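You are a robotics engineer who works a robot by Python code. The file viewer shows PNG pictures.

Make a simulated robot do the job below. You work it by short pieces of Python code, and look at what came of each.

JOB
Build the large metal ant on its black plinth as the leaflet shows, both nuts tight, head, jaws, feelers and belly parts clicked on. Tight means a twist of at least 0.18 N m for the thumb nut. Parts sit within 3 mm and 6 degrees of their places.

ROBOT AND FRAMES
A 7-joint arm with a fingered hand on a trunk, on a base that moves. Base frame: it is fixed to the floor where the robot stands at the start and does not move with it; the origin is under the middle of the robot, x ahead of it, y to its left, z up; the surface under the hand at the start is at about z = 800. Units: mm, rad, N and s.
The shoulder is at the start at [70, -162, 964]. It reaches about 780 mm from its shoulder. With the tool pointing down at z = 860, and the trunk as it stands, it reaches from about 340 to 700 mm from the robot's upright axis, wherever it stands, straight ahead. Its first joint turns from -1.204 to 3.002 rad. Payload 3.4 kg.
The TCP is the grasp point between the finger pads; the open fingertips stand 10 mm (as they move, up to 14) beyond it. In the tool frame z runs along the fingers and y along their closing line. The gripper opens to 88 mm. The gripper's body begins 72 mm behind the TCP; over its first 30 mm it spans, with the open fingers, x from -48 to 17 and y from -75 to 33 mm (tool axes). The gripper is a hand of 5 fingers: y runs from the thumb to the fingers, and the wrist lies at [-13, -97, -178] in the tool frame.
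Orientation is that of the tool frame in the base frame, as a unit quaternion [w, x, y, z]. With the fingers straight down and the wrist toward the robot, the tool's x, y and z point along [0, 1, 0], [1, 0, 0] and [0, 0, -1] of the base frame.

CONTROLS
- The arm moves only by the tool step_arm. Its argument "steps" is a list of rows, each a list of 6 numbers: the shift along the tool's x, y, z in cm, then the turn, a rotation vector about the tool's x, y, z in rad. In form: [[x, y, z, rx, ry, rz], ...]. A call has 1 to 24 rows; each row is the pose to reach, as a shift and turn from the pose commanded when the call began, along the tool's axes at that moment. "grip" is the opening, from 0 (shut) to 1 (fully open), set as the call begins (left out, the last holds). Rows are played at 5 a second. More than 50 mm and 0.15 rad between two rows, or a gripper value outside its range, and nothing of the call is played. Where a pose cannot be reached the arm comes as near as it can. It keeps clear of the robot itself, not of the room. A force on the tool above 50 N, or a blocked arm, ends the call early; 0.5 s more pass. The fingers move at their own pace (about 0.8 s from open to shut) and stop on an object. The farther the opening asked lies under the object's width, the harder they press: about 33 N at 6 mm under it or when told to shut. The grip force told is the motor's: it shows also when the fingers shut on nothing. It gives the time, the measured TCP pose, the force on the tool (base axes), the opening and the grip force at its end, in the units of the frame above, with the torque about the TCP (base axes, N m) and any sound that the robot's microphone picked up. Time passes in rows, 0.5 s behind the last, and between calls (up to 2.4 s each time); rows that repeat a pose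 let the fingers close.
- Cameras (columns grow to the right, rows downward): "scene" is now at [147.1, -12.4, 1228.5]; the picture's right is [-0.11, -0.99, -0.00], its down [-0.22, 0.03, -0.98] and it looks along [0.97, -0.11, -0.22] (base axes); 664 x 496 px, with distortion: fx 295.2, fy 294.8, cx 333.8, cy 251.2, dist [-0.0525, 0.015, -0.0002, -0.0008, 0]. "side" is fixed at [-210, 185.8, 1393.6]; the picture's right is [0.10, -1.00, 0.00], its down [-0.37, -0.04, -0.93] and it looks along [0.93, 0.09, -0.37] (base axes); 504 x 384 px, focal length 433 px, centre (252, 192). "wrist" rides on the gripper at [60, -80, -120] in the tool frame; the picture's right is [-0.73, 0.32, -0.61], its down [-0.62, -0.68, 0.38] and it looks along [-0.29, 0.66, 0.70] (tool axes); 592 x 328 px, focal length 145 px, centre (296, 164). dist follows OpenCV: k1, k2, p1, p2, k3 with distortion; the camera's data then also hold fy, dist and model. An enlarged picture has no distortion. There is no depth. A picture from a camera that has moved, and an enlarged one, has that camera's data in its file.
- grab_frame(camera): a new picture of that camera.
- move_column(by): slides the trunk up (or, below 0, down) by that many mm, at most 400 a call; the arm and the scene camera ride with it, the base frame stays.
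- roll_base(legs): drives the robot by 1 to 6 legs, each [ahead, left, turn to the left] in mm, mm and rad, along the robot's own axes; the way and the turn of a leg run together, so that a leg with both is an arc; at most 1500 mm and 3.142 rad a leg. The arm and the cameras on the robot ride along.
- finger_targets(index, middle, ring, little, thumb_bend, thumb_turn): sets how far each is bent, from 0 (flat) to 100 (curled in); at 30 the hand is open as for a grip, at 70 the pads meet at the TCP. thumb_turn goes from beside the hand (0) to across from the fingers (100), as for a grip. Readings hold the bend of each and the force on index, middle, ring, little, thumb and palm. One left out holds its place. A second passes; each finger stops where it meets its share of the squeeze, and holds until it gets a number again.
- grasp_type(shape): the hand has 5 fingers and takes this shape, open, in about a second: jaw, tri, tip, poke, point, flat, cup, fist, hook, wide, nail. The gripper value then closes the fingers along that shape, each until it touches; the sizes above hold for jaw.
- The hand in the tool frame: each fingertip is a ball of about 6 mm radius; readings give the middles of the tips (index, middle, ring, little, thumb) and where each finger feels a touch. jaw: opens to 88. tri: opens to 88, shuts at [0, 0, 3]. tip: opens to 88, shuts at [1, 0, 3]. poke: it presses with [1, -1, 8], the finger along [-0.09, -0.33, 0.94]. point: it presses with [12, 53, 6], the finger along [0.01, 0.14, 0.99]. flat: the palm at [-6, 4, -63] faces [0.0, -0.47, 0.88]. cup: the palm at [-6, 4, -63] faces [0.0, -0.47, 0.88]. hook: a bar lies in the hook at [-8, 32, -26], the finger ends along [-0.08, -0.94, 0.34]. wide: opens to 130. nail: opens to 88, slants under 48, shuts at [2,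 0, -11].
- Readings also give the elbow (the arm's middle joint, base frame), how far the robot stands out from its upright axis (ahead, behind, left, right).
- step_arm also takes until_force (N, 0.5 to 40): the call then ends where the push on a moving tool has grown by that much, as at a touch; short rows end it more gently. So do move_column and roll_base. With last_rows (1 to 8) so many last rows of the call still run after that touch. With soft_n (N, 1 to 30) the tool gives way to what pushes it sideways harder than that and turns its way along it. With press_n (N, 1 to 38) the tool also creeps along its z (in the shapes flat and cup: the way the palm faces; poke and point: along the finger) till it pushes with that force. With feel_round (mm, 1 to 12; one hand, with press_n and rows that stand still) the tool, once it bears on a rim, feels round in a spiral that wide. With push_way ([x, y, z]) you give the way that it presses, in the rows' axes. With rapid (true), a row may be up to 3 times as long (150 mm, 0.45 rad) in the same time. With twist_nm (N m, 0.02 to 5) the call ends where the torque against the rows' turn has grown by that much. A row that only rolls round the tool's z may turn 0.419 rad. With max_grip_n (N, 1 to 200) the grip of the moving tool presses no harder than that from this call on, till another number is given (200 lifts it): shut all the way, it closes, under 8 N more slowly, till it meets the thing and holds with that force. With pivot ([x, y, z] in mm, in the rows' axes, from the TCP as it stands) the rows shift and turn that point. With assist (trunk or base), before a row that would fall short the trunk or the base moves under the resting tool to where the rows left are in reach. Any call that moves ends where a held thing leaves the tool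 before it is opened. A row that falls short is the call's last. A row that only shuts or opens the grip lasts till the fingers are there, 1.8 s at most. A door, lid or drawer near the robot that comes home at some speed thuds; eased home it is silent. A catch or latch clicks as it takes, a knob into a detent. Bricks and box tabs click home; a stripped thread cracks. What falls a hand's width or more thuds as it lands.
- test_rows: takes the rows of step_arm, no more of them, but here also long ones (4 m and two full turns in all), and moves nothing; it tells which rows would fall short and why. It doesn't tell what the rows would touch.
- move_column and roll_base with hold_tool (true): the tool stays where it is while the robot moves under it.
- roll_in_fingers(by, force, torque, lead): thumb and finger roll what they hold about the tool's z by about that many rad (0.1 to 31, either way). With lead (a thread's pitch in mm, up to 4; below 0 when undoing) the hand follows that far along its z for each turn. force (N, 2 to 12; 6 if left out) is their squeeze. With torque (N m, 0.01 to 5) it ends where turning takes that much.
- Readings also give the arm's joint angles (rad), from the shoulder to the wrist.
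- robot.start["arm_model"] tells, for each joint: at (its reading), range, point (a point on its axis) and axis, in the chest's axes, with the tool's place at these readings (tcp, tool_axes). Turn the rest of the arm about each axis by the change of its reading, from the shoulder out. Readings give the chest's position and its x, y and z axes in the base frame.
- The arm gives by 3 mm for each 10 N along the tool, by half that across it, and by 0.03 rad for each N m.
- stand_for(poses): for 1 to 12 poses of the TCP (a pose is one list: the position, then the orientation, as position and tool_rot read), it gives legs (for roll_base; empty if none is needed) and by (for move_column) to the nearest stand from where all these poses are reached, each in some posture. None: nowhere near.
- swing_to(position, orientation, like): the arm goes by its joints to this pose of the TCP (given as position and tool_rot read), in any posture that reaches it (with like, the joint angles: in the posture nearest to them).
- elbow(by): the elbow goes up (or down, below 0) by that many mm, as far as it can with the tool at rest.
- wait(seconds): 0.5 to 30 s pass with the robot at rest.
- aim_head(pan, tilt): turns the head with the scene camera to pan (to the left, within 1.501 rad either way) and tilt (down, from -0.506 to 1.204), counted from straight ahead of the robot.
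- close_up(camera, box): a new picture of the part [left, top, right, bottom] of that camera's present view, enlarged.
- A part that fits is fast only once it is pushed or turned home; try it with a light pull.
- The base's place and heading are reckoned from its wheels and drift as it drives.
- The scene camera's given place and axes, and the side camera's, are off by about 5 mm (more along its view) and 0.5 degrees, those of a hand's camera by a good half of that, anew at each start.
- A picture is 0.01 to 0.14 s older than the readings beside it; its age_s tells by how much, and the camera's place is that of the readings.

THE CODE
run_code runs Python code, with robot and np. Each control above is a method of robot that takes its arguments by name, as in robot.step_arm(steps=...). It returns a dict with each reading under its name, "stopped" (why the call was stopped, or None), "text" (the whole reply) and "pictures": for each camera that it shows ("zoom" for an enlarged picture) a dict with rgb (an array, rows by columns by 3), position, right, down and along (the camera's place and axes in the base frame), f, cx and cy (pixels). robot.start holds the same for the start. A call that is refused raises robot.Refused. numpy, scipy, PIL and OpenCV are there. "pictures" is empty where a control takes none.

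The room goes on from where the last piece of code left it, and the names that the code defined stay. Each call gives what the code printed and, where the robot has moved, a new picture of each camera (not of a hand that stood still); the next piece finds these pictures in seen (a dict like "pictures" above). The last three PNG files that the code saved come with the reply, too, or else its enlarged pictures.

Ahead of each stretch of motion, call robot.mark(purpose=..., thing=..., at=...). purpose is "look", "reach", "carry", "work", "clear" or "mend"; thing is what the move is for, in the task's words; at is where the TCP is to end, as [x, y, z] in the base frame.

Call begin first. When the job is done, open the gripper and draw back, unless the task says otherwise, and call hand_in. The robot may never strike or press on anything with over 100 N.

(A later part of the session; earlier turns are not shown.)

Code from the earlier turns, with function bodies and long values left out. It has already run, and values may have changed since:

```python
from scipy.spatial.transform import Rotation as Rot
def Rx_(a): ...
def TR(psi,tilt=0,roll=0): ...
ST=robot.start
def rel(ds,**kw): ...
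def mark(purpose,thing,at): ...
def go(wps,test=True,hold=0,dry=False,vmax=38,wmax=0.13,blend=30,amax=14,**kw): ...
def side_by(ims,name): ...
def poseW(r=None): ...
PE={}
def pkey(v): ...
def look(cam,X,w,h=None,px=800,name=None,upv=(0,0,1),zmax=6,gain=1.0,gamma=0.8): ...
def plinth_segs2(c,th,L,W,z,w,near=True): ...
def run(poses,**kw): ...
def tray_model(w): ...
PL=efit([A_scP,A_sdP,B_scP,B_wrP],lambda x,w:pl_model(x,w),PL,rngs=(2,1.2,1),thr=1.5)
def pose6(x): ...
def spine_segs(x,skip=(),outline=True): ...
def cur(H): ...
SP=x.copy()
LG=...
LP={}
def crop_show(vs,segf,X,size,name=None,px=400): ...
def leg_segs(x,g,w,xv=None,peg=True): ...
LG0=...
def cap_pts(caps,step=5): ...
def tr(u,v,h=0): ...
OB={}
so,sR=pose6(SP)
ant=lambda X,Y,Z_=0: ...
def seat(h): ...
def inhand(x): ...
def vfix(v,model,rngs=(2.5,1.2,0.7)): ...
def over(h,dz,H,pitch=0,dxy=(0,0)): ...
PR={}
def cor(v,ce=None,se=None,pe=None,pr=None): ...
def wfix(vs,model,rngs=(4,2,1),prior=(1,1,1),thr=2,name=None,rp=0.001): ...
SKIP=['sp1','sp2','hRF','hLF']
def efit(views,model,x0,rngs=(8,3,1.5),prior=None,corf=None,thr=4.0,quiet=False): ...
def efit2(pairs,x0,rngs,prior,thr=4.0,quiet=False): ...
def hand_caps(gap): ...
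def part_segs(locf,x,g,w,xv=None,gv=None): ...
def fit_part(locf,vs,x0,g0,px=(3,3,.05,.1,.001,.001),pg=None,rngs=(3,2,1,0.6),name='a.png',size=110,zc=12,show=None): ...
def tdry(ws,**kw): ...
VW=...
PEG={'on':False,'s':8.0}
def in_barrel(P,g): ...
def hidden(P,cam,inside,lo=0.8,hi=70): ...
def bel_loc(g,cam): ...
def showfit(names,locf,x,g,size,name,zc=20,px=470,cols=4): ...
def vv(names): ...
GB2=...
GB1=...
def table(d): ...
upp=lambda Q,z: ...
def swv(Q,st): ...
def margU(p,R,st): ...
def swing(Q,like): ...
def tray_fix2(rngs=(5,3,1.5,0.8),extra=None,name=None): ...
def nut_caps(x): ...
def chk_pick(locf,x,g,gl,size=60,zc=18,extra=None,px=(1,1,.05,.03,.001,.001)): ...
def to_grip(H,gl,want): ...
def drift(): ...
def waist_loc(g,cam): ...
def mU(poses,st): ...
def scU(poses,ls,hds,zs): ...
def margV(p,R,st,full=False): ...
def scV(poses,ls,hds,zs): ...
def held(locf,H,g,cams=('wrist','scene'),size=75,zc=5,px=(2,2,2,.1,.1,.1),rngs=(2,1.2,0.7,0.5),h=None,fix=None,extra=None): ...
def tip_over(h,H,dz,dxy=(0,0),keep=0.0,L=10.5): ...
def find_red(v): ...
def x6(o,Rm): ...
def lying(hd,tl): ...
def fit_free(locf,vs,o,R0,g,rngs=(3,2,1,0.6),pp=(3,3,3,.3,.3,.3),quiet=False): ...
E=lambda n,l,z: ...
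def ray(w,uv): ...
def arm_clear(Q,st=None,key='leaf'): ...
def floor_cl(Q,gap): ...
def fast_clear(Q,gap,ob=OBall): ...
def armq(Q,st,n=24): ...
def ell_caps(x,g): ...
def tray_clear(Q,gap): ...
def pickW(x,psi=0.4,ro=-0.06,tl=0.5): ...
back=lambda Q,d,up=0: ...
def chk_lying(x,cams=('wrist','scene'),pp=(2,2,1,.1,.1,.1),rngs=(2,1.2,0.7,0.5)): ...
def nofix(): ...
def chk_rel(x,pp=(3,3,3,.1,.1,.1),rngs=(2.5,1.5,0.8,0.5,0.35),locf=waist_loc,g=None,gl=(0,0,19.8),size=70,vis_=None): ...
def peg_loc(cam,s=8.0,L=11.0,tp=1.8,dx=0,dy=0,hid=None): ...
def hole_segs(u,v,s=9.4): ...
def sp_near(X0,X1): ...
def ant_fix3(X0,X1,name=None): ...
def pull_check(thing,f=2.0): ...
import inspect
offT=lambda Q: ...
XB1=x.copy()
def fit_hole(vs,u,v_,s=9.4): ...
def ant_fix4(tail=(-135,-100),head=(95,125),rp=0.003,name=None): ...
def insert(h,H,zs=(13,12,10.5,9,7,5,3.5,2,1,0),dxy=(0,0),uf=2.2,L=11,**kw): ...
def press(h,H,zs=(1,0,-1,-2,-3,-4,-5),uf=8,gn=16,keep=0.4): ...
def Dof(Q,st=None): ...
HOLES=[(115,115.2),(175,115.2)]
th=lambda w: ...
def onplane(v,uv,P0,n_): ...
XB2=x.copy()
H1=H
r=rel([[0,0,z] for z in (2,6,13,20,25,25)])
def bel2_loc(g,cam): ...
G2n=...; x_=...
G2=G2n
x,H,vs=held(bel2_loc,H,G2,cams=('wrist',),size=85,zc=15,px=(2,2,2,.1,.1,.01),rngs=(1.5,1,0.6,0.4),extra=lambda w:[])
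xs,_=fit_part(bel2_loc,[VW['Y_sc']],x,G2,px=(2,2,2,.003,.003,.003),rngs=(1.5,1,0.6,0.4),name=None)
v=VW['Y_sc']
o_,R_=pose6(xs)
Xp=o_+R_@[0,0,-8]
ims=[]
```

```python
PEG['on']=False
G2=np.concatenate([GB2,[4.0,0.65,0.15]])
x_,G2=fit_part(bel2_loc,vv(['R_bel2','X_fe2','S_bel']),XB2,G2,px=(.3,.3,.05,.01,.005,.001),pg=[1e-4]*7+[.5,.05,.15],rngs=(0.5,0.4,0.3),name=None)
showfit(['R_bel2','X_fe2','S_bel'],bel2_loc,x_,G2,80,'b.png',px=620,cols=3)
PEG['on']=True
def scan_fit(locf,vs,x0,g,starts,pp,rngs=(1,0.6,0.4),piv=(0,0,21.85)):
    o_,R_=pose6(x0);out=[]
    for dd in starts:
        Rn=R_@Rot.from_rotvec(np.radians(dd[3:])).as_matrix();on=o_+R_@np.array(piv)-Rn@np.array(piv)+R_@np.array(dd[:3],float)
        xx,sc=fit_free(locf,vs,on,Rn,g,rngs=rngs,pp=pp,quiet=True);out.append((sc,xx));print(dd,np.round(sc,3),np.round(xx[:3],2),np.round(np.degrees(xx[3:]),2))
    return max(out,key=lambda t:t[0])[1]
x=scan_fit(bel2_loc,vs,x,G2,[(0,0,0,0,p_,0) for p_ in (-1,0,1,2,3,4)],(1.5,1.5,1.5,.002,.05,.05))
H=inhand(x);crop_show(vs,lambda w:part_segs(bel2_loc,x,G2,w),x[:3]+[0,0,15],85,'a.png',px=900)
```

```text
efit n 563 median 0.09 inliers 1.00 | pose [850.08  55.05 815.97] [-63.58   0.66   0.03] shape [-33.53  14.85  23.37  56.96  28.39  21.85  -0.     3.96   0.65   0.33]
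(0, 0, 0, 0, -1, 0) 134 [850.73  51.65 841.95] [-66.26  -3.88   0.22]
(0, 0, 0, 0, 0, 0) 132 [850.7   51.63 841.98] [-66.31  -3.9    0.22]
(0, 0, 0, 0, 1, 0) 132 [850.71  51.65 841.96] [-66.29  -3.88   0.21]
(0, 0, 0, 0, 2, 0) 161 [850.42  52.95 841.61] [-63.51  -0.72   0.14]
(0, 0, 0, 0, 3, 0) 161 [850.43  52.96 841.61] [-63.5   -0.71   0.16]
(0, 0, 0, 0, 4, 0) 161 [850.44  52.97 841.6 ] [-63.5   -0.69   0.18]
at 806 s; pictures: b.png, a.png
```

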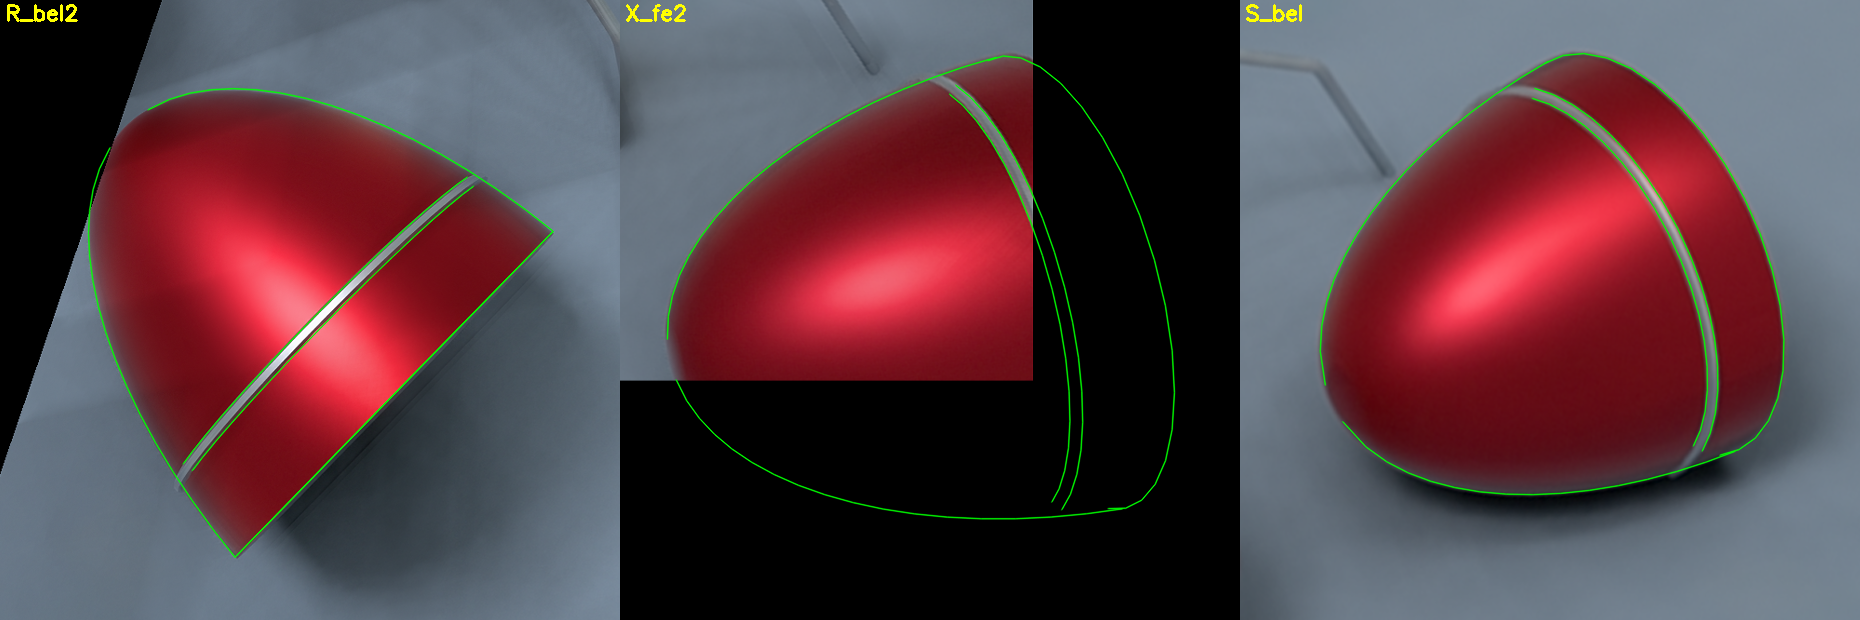

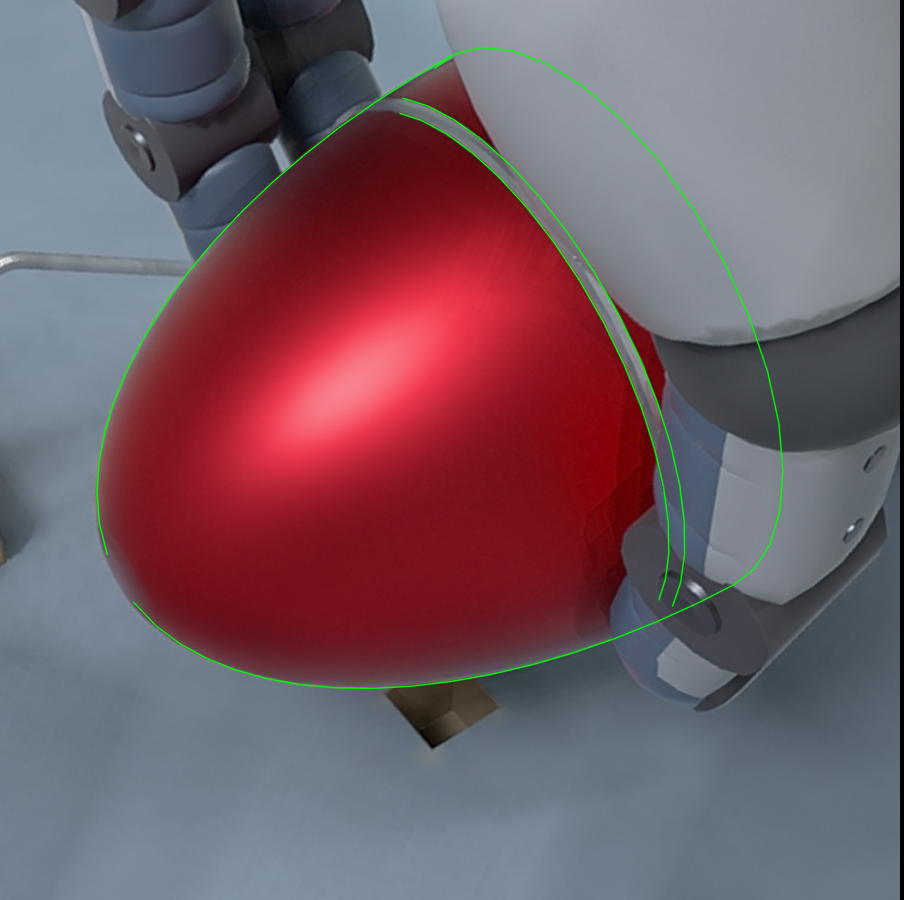

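```python
xs,_=fit_part(bel2_loc,[VW['Y_sc']],x,G2,px=(2,2,2,.002,.002,.002),rngs=(1.5,1,0.6,0.4),name=None)
v=VW['Y_sc'];o_,R_=pose6(xs);Xp=o_+R_@[0,0,-8];ims=[]
for ro in (-1.5,0,1.5):
    Rn=R_@Rx_(np.radians(ro));on=o_+R_@[0,0,21.85]-Rn@[0,0,21.85];xx=x6(on,Rn)
    im=crop_show([v],lambda w:part_segs(bel2_loc,xx,G2,w),Xp,22,px=600);ims.append(np.clip((im.astype(float)-50)*3,0,255).astype(np.uint8))
side_by(ims,'c.png')
OB['bel1']=[(a-XB1[:3],b-XB1[:3],c) for a,b,c in OB['bel1']] if False else [(ant(-84.2+xx_,r_*np.cos(t),21.75+r_*np.sin(t)),ant(-84.2+13,12*np.cos(t),21.75+12*np.sin(t)),5) for xx_,r_ in [(-12,23)] for t in np.linspace(-.3,np.pi+.3,14)]
H1=H;d=drift();A=over('hb1',24,H1,dxy=(-5,0));A=(A[0]+d,A[1]);p,R=poseW()
ws=[(p+[-3,12,42],TR(0.46,-0.09,-0.05)),(np.array([815,200,945.]),TR(0.42,-0.12,0.06)),(np.array([812,300,962.]),TR(0.37,-0.12,0.06)),(np.array([810,450,968.]),TR(0.25,-0.09,0.0)),(np.array([806,620,972.]),TR(0.12,-0.06,-0.1)),(A[0]+[0,3,70],A[1]),(A[0]+[0,3,20],A[1]),A]
print(tdry(ws,blend=24),d)
```

```text
efit n 125 median 0.10 inliers 0.98 | pose [853.81  51.9  839.29] [-63.49  -0.64   0.12] shape 
(24, 'every row is in reach') [-2.09 -4.13  0.  ]
at 806 s; pictures: scene, wrist, side, c.png
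```

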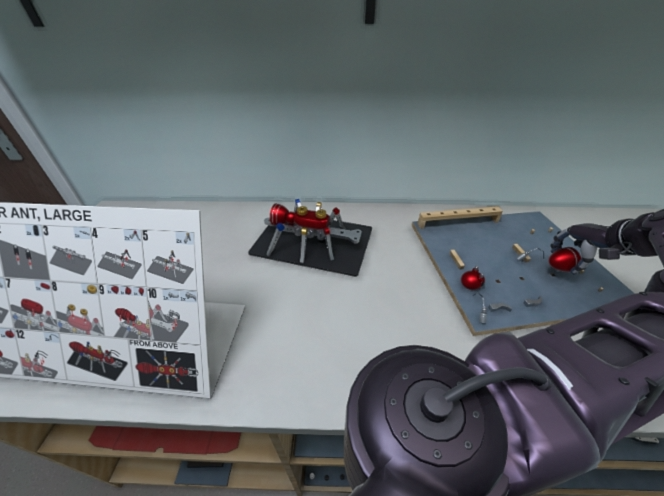

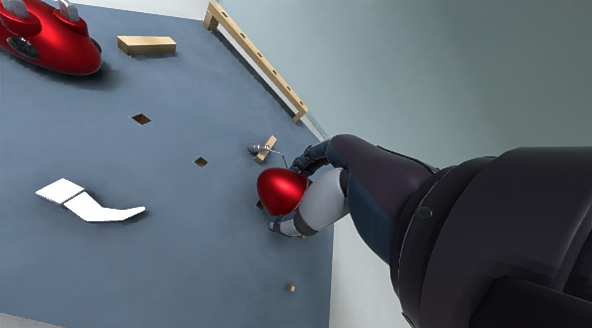

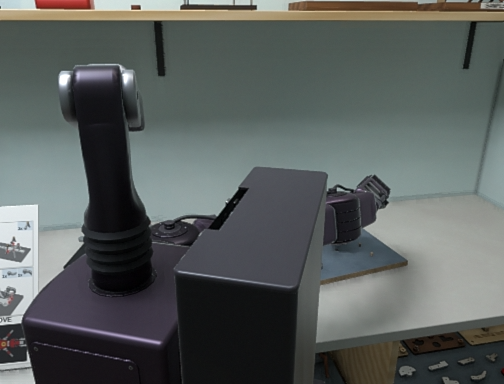

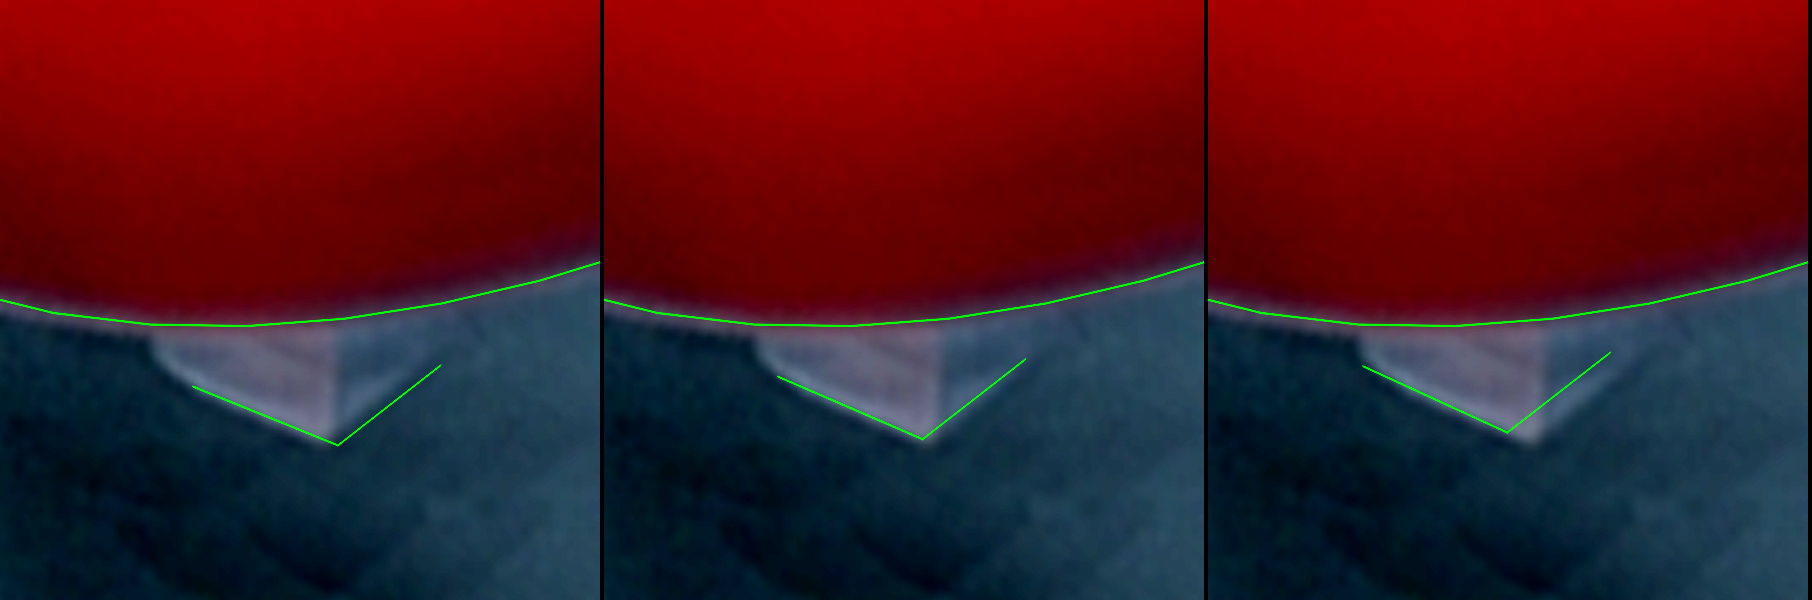

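```python
def reroll(x,deg,piv=(0,0,21.85)):
    o_,R_=pose6(x);Rn=R_@Rx_(np.radians(deg));return x6(o_+R_@np.array(piv)-Rn@np.array(piv),Rn)
x=reroll(x,-0.5);H1=inhand(x);A=over('hb1',24,H1,dxy=(-5,0));A=(A[0]+d,A[1])
ws=ws[:-3]+[(A[0]+[0,3,70],A[1]),(A[0]+[0,3,20],A[1]),A]
mark('carry','pointed belly part',over('hb1',0,H1)[0])
r=go(ws,blend=24)
if not r['stopped']:
    v1=look('wrist',ant(-100,0,20),170,170,px=900,gamma=0.7);v2=look('scene',ant(-100,0,20),170,170,px=900,gamma=0.7)
    x=cur(H1)
    crop_show([v1,v2],lambda w:part_segs(bel2_loc,x,G2,w)+part_segs(bel_loc,seat('hb2'),GB1,w)+spine_segs(SP,skip=SKIP),ant(-105,0,20),130,'a.png',px=900)
```

```text
stopped: no | time_s=811.3 force=[-0.5, -0.5, -1.2] gripper_width=46.3 finger forces=[3.8, 4.9, 0.0, 0.0, 8.8, 0.0] joint angles=[-0.99, 2.37, 0.13, 1.11, 1.58, -0.92, 1.66] elbow [ 699.  342. 1173.]
   > touch: [[6.2, 22.8, 3.5], [-8.3, 24.9, 4.0], -, -, [-1.2, -29.0, 2.3]]
   at [801.94 750.28 891.53] off [ 1.25  6.1  -1.43] deg [-0.01  0.1   0.16]
at 811 s; pictures: scene, wrist, side, a.png
```

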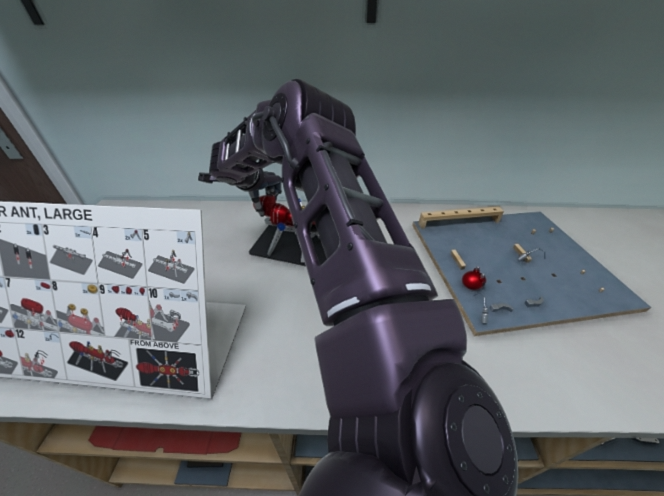

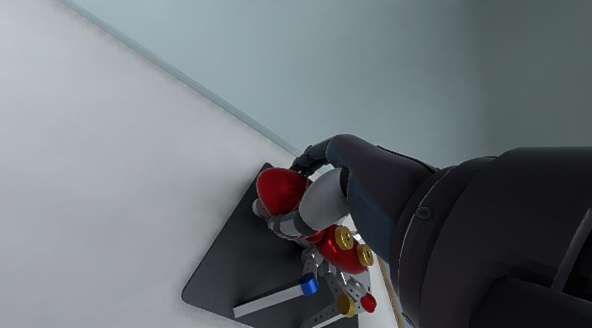

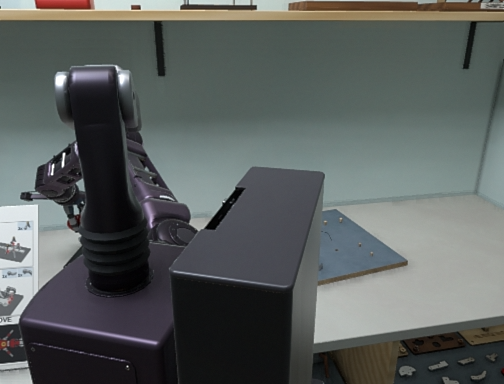

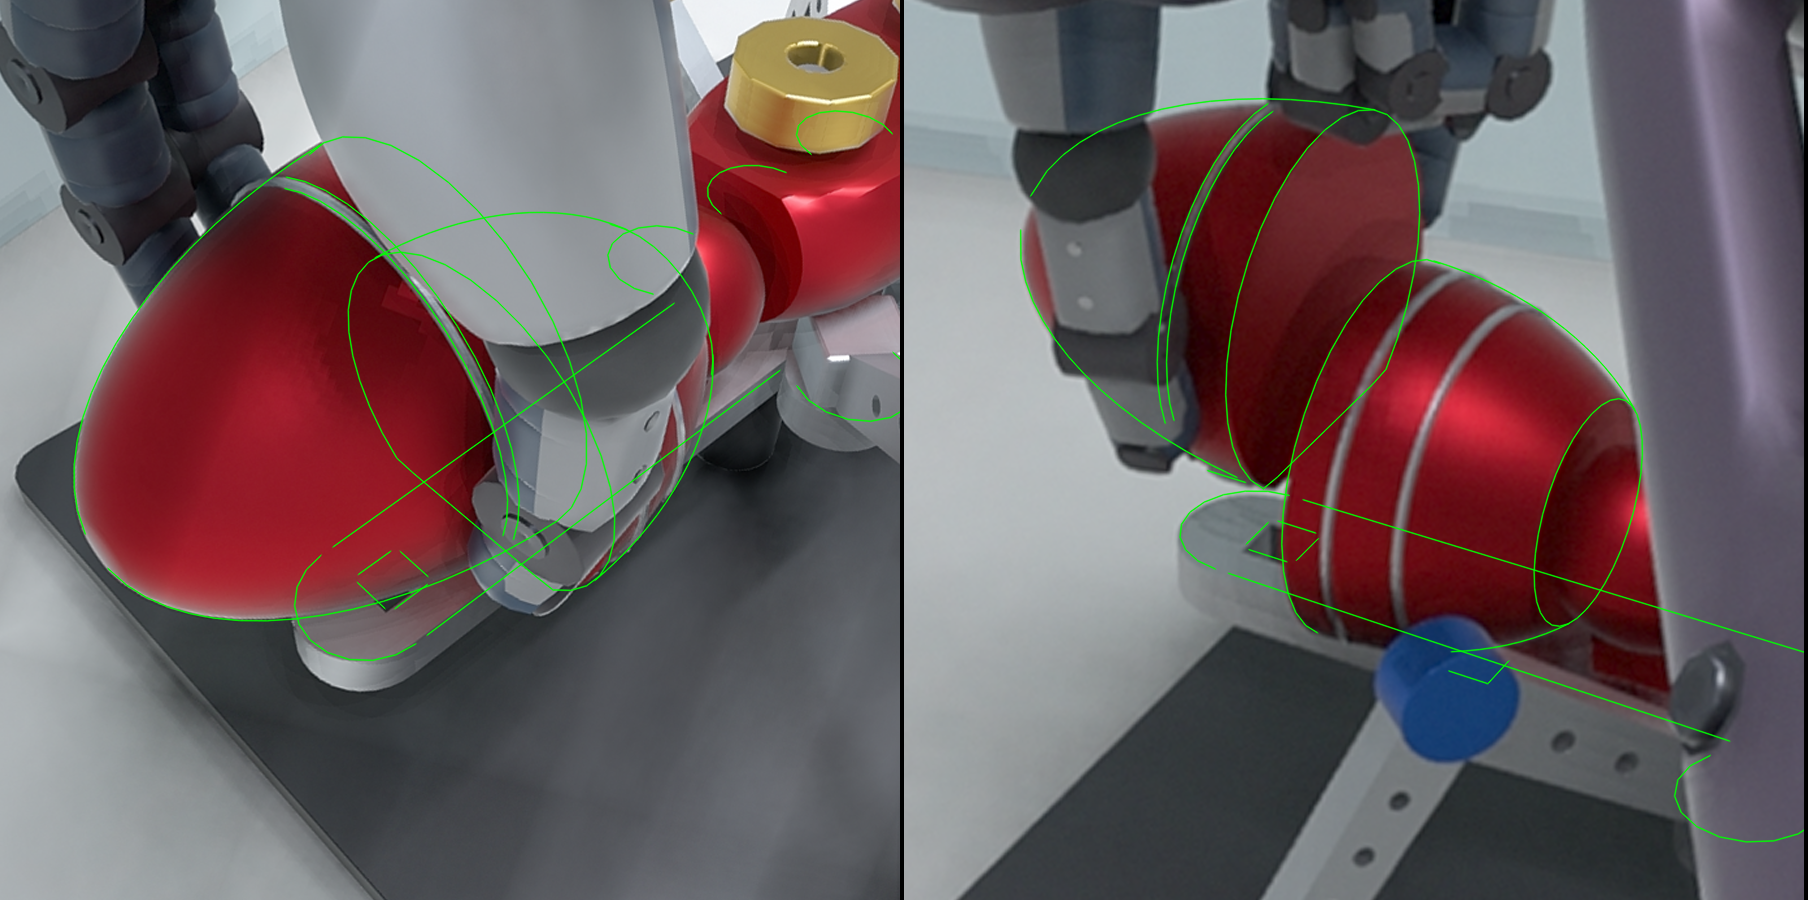

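```python
def subdiv(segs,step=3.0):
    out=[]
    for s in segs:
        a,b=np.array(s[0]),np.array(s[1]);n=max(1,int(np.ceil(np.linalg.norm(b-a)/step)))
        out+=[(a+(b-a)*i/n,a+(b-a)*(i+1)/n)+tuple(s[2:]) for i in range(n)]
    return out
def in_part(x,g,grow=0.8):
    o,R_=pose6(x);gs=np.array(g[:6],float)+[-grow,grow,0,grow,grow,0];return lambda Q:in_barrel((Q-o)@R_,gs)
def in_hand(grow=1.0):
    p,R=poseW();ft=np.array(ST['fingertips']);gap=ft[0][1]-ft[4][1];P,r_=cap_pts(hand_caps(gap)[:-3]);P=(P+[0,(ft[0][1]+ft[4][1])/2,0])@R.T+p
    return lambda Q:(np.linalg.norm(Q[:,None]-P[None],axis=2)<r_[None]+grow).any(1)
def visible(segs,cam,tests,hi=130):
    if not len(segs): return segs
    M=np.array([(s[0]+s[1])/2 for s in segs]);h=np.zeros(len(M),bool)
    for t in tests: h|=hidden(M,cam,t,lo=2.0,hi=hi)
    return [s for s,k in zip(segs,h) if not k]
def vis_model(v,segs,tests):
    keep=visible(subdiv(segs),cor(v)['position'],tests);return lambda w:keep
def multi_fix(vs,mods,rp=0.003,rngs=(2,1.2,0.8,0.5,0.35)):
    allk=sum([m(None) for m in mods],[]);wfix(vs,lambda w:allk,rngs=rngs,prior=(1.5,1.5,.7),rp=rp);return lambda w:allk
def fix_tail(H,g,name='b.png'):
    nofix();x=cur(H);tests=[in_part(x,g),in_part(seat('hb2'),GB1,0.3),in_hand(2.5)]
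    vs=[look('wrist',ant(X_,0,0),110,110,px=1000,gamma=0.7) for X_ in (-105,105)]
    mods=[vis_model(vs[0],sp_near(-135,-100)(None),tests),vis_model(vs[1],[s for s in sp_near(90,125)(None)],tests)]
    md=multi_fix(vs,mods)
    if name: side_by([crop_show([v],md,ant(X_,0,0),70,px=800) for v,X_ in zip(vs,(-112,105))],name)
    return tests
tests=fix_tail(H1,G2)
x,Hw,vs=held(bel2_loc,H1,G2,cams=('wrist',),size=95,zc=15,px=(1,1,1,.03,.03,.002),rngs=(0.6,0.5,0.35),h='hb1',extra=lambda w:[])
print(np.round(Hw[0],2),np.round(H1[0],2),np.degrees(Rot.from_matrix(H1[1].T@Hw[1]).as_rotvec()))
```

```text
efit n 95 median 0.04 inliers 1.00 | hand pose fix [-0.28 -0.46 -0.23] [-0.08 -0.02 -0.45] (was [ 0.33 -0.05 -0.77] )
view fixes []
efit n 155 median 0.05 inliers 1.00 | pose [798.18 753.14 870.33] [-87.48  -1.47  -0.08] shape 
off seat [-5.94 -1.16 23.2 ] peg tip [-5.67 -1.18 12.71] deg about x,y,z [-0.1 -1.5 -0.3]
[ 4.44 -5.79 20.99] [ 5.1  -6.01 21.03] [-0.   -1.38 -0.02]
at 811 s; pictures: b.png, a.png
```

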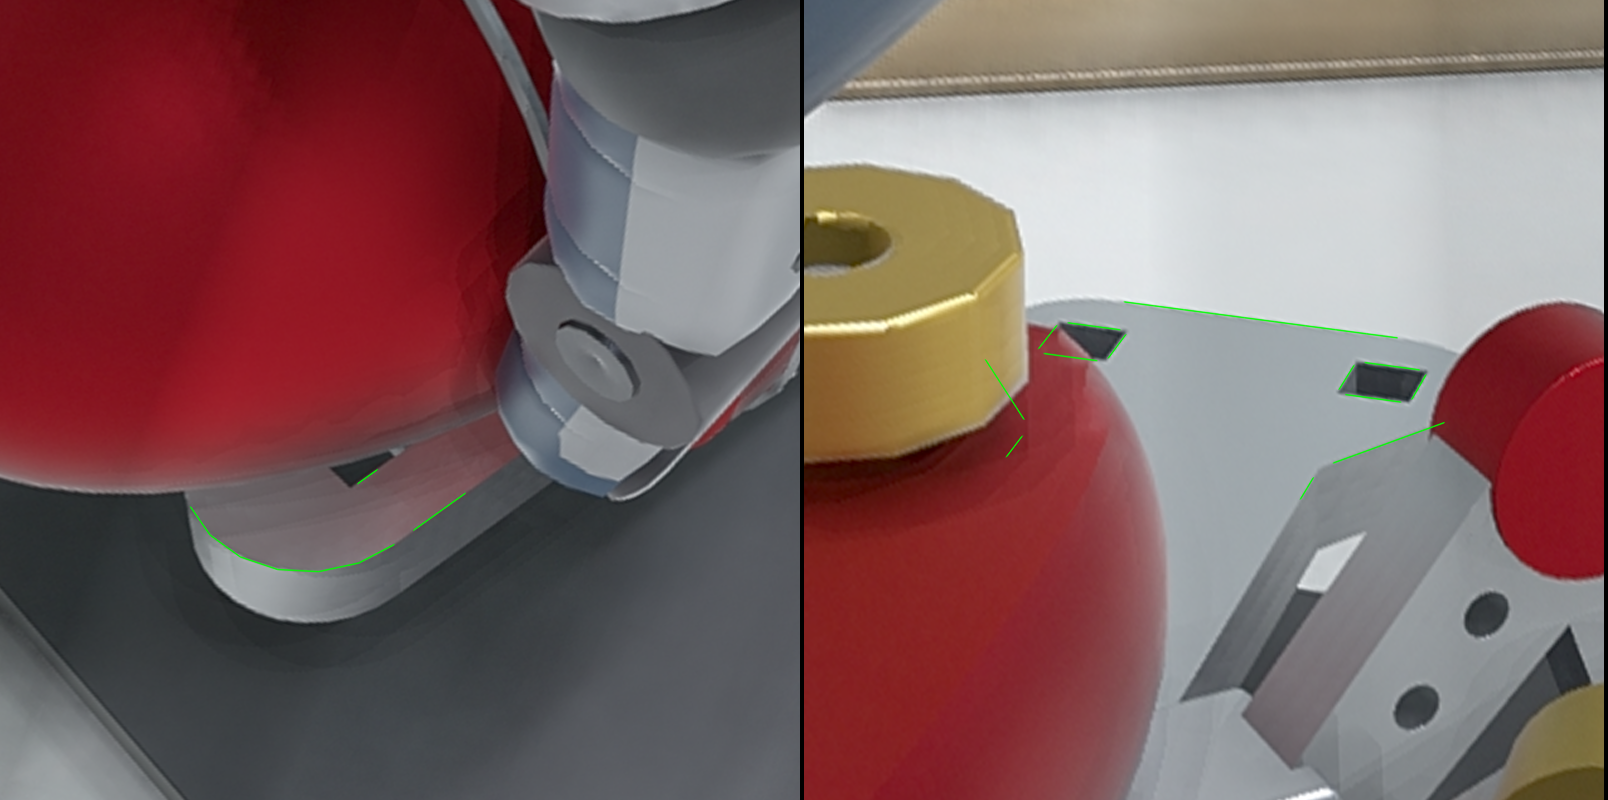

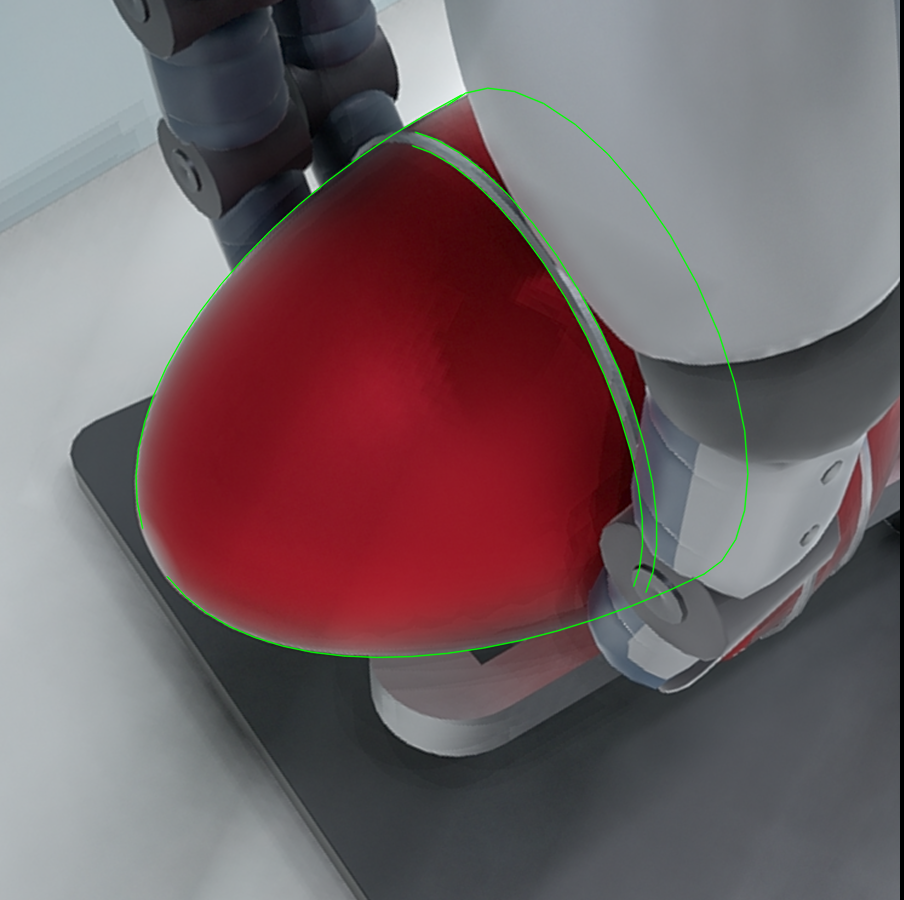

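```python
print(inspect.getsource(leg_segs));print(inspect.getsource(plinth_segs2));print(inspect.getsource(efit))
def scene_fix_tail(H,g):
    x=cur(H);v=look('scene',ant(-100,0,20),200,160,px=1400,gamma=0.7);tests=[in_part(x,g),in_part(seat('hb2'),GB1,0.3),in_hand(2.5)]
    PEG['on']=False;m1=part_segs(bel_loc,seat('hb2'),GB1,cor(v));PEG['on']=True
    m1=[s for s in m1 if (sR.T@(s[0]-so))[0]<-70]
    segs=vis_model(v,sp_near(-135,-100)(None),tests)(None)+m1
    print('view fix',vfix(v,lambda w:segs,rngs=(2,1.2,0.7,0.4)));return v,segs,tests
v2,sg2,tests=scene_fix_tail(Hw,G2)
def fit2(v1,v2,H,g,locf,tests2,px=(1,1,1,.03,.03,.01),rngs=(1,0.6,0.4)):
    x0=cur(H)
    def fn2(y,w,yv):
        s=part_segs(locf,y,g,w,yv);k=part_segs(locf,yv,g,w,yv);M=np.array([(a[0]+a[1])/2 for a in k]);h=np.zeros(len(M),bool)
        for t in tests2: h|=hidden(M,w['position'],t,lo=2.0,hi=90)
        return [a for a,b in zip(s,h) if not b]
    hid={}
    def fnc(y,w,yv):
        key=tuple(np.round(yv,6))
        if key not in hid:
            k=part_segs(locf,yv,g,w,yv);M=np.array([(a[0]+a[1])/2 for a in k]);h=np.zeros(len(M),bool)
            for t in tests2: h|=hidden(M,w['position'],t,lo=2.0,hi=90)
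            hid[key]=h
        return [a for a,b in zip(part_segs(locf,y,g,w,yv),hid[key]) if not b]
    y=efit2([(v1,lambda y,w,yv:part_segs(locf,y,g,w,yv)),(v2,fnc)],x0,rngs,px);return y,fnc
def offs(h,x,L=10.5):
    s_=seat(h) if isinstance(h,str) else h;o,Rs=pose6(s_);ox,Rx=pose6(x)
    print('off seat',np.round(Rs.T@(ox-o),2),'peg tip',np.round(Rs.T@(ox+Rx@[0,0,-L]-o),2),'deg about x,y,z',np.round(np.degrees(Rot.from_matrix(Rs.T@Rx).as_rotvec()),1))
y,fnc=fit2(vs[0],v2,Hw,G2,bel2_loc,tests[1:]);offs('hb1',y)
crop_show([v2],lambda w:fnc(y,w,y)+sg2,ant(-105,0,25),110,'a.png',px=1100)
```

```text
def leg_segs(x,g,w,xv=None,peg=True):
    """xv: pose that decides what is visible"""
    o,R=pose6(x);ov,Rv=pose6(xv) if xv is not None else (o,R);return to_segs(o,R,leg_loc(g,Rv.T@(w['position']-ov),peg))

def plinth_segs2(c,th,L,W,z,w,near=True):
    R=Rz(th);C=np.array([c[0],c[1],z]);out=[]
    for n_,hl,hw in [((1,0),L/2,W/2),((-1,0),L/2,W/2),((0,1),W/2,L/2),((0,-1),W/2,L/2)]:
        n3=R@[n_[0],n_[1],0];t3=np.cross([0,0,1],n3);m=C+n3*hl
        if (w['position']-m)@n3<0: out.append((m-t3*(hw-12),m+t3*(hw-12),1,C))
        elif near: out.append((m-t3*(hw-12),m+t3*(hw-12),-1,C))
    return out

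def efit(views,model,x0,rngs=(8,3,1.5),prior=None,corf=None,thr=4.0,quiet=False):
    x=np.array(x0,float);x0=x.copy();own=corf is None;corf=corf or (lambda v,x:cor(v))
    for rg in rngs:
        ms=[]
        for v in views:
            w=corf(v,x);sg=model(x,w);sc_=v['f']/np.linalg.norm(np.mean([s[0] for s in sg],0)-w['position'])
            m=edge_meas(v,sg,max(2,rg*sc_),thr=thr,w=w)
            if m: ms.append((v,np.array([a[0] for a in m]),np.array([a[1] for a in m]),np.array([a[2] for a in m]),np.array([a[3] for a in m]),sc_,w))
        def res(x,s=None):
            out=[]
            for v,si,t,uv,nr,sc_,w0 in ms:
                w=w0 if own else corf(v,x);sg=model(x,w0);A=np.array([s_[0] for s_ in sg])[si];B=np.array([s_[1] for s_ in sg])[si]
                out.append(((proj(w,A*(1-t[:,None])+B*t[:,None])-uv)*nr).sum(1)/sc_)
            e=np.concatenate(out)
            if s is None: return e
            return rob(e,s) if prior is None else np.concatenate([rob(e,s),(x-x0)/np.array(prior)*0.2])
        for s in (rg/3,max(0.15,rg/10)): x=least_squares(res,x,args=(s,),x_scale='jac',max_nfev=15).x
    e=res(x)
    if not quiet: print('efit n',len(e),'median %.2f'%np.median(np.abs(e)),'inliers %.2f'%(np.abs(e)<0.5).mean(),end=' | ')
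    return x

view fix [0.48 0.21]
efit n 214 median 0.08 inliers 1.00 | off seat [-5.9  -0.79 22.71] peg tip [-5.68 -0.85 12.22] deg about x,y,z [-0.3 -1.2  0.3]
at 811 s; pictures: a.png
```

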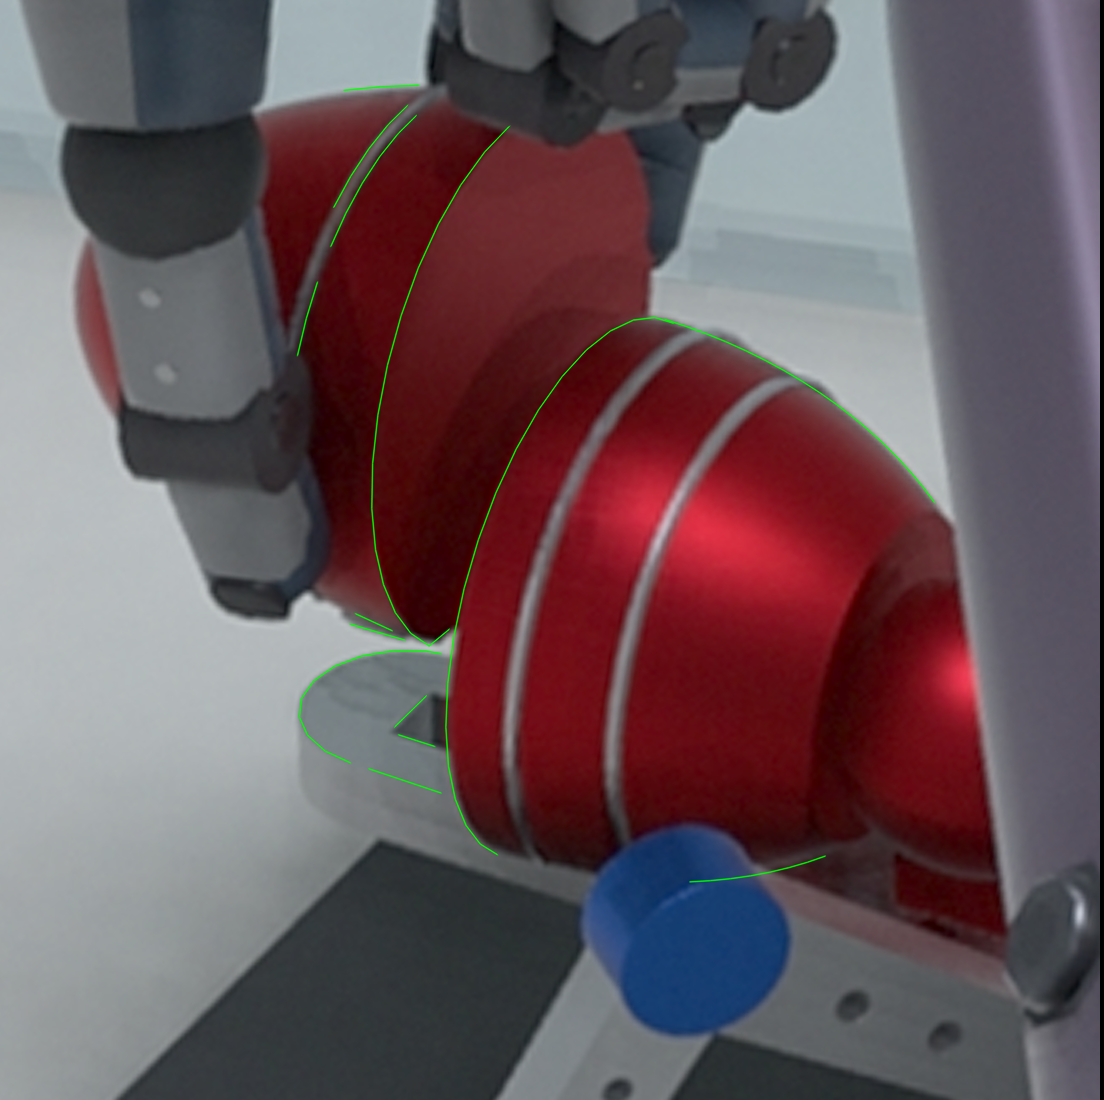

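```python
vL=look('wrist',ant(-60,-50,-10),300,280,px=1500,gamma=0.7)
def legm(k_,xx):
    def f(w):
        global LG0;LG0=[LG[k_[0]]];return leg_segs(xx,LG[k_[0]],w)[:36]
    return f
LPw={}
for k_ in ('B2','Y2'):
    LPw[k_]=efit([vL],lambda xx,w:legm(k_,xx)(w),LP[k_],rngs=(2,1.2,0.7,0.4),prior=(.7,.7,.3,.02,.01,.01));print(np.round(LPw[k_]-LP[k_],2))
PLw=efit([vL],lambda y,w:plinth_segs2(y[:2],y[2],*PL[3:],w,True),PL[:3],rngs=(3,1.5,0.8,0.5),prior=(2,2,.02));print(PLw-PL[:3])
def lm_model(w): return legm('B2',LPw['B2'])(w)+legm('Y2',LPw['Y2'])(w)+plinth_segs2(PLw[:2],PLw[2],*PL[3:],w,True)+sp_near(105,125)(w)
crop_show([vL],lm_model,ant(-60,-50,-10),290,'b.png',px=1200)
k0=pkey(vL);print(PE[k0],np.degrees(PR[k0]))
wfix([vL],lm_model,rngs=(1.2,0.7,0.4),prior=(1.5,1.5,.7),rp=0.003)
```

```text
efit n 183 median 0.04 inliers 1.00 | [-0.5  -0.47 -0.06  0.01 -0.01 -0.  ]
efit n 121 median 0.05 inliers 0.99 | [-0.94 -0.5   0.38 -0.01 -0.   -0.  ]
efit n 68 median 0.02 inliers 1.00 | [-0.11 -0.42 -0.01]
[-0.28 -0.46 -0.23] [-0.08 -0.02 -0.45]
efit n 430 median 0.04 inliers 0.99 | hand pose fix [-0.27 -0.48 -0.2 ] [-0.05 -0.01 -0.45] (was [-0.28 -0.46 -0.23] )
at 811 s; pictures: b.png
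```

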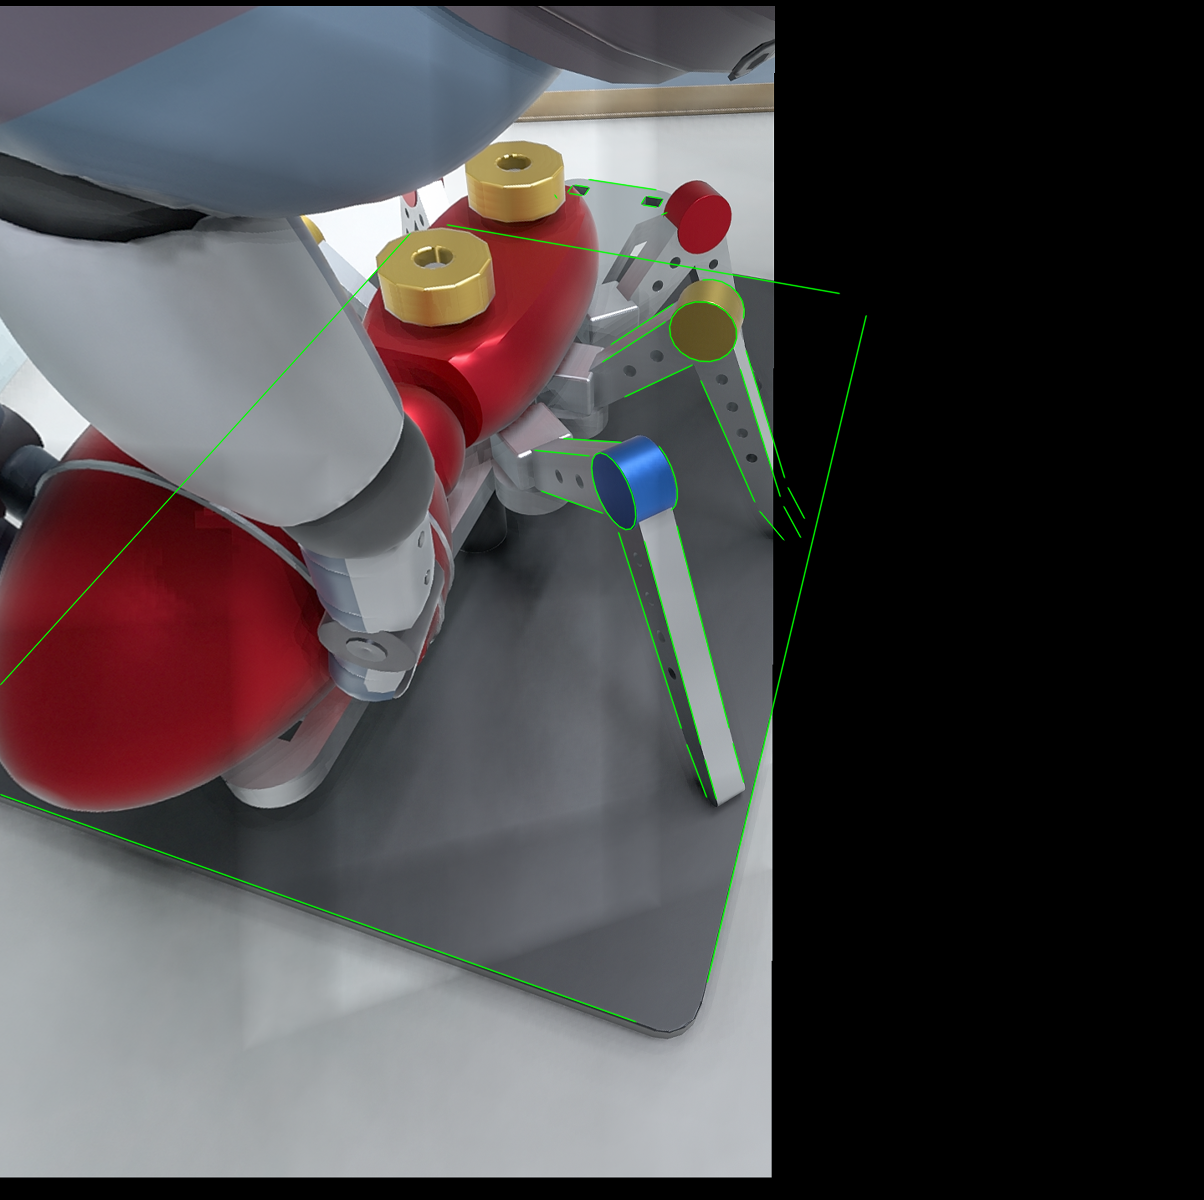

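```python
Hm=inhand((y+x)/2)
A=tip_over('hb1',Hm,13.5,dxy=(-0.4,0),L=11);p,R=poseW()
r=run([(p*.4+A[0]*.6+[0,0.5,0],A[1]),A,A],until_force=3)
def fix_lm():
    nofix();v=look('wrist',ant(-60,-50,-10),300,280,px=1500,gamma=0.7);wfix([v],lm_model,rngs=(2.5,1.5,0.8,0.5),prior=(1.5,1.5,.7),rp=0.003);return v
def meas_b2(H):
    fix_lm();x,Hw,vs=held(bel2_loc,H,G2,cams=('wrist',),size=95,zc=15,px=(1,1,1,.03,.03,.002),rngs=(0.6,0.5,0.35),h='hb1',extra=lambda w:sp_near(-135,-100)(w))
    v2,sg2,tests=scene_fix_tail(Hw,G2);y,fnc=fit2(vs[0],v2,Hw,G2,bel2_loc,tests[1:]);offs('hb1',y)
    a=crop_show([v2],lambda w:fnc(y,w,y)+sg2,ant(-110,0,22),90,px=900);b=crop_show(vs,lambda w:part_segs(bel2_loc,y,G2,w)+sp_near(-135,-100)(w),ant(-117,0,18),95,px=900);side_by([b,a],'a.png')
    return x,y,inhand((x+y)/2)
x,y,Hm=meas_b2(Hm)
```

```text
stopped: no | time_s=812.9 force=[0.8, -0.5, -1.4] gripper_width=46.3 finger forces=[3.9, 4.8, 0.0, 0.0, 8.7, 0.0] joint angles=[-0.97, 2.35, 0.11, 1.15, 1.54, -0.88, 1.71] elbow [ 699.  339. 1174.]
   > touch: [[5.7, 23.1, 3.8], [-8.0, 24.8, 3.7], -, -, [-0.5, -28.0, 2.0]]
   at [803.   742.86 881.65] off [ 0.45 -0.99 -0.91] deg [-0.28  0.03  0.45]
efit n 451 median 0.07 inliers 0.99 | hand pose fix [ 1.45 -0.12 -0.52] [-0.16 -0.01 -0.46] (was [ 0.73  0.7  -0.55] )
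view fixes []
efit n 162 median 0.05 inliers 1.00 | pose [800.6  745.77 859.97] [-87.46  -0.39  -0.03] shape 
off seat [ 1.54  0.9  12.85] peg tip [1.61 0.89 2.35] deg about x,y,z [-0.  -0.4 -0.3]
view fix [0.43 0.19]
efit n 183 median 0.06 inliers 1.00 | off seat [ 1.7   0.53 13.34] peg tip [1.88 0.53 2.84] deg about x,y,z [ 0.  -1.  -0.5]
at 813 s; pictures: scene, wrist, side, a.png
```

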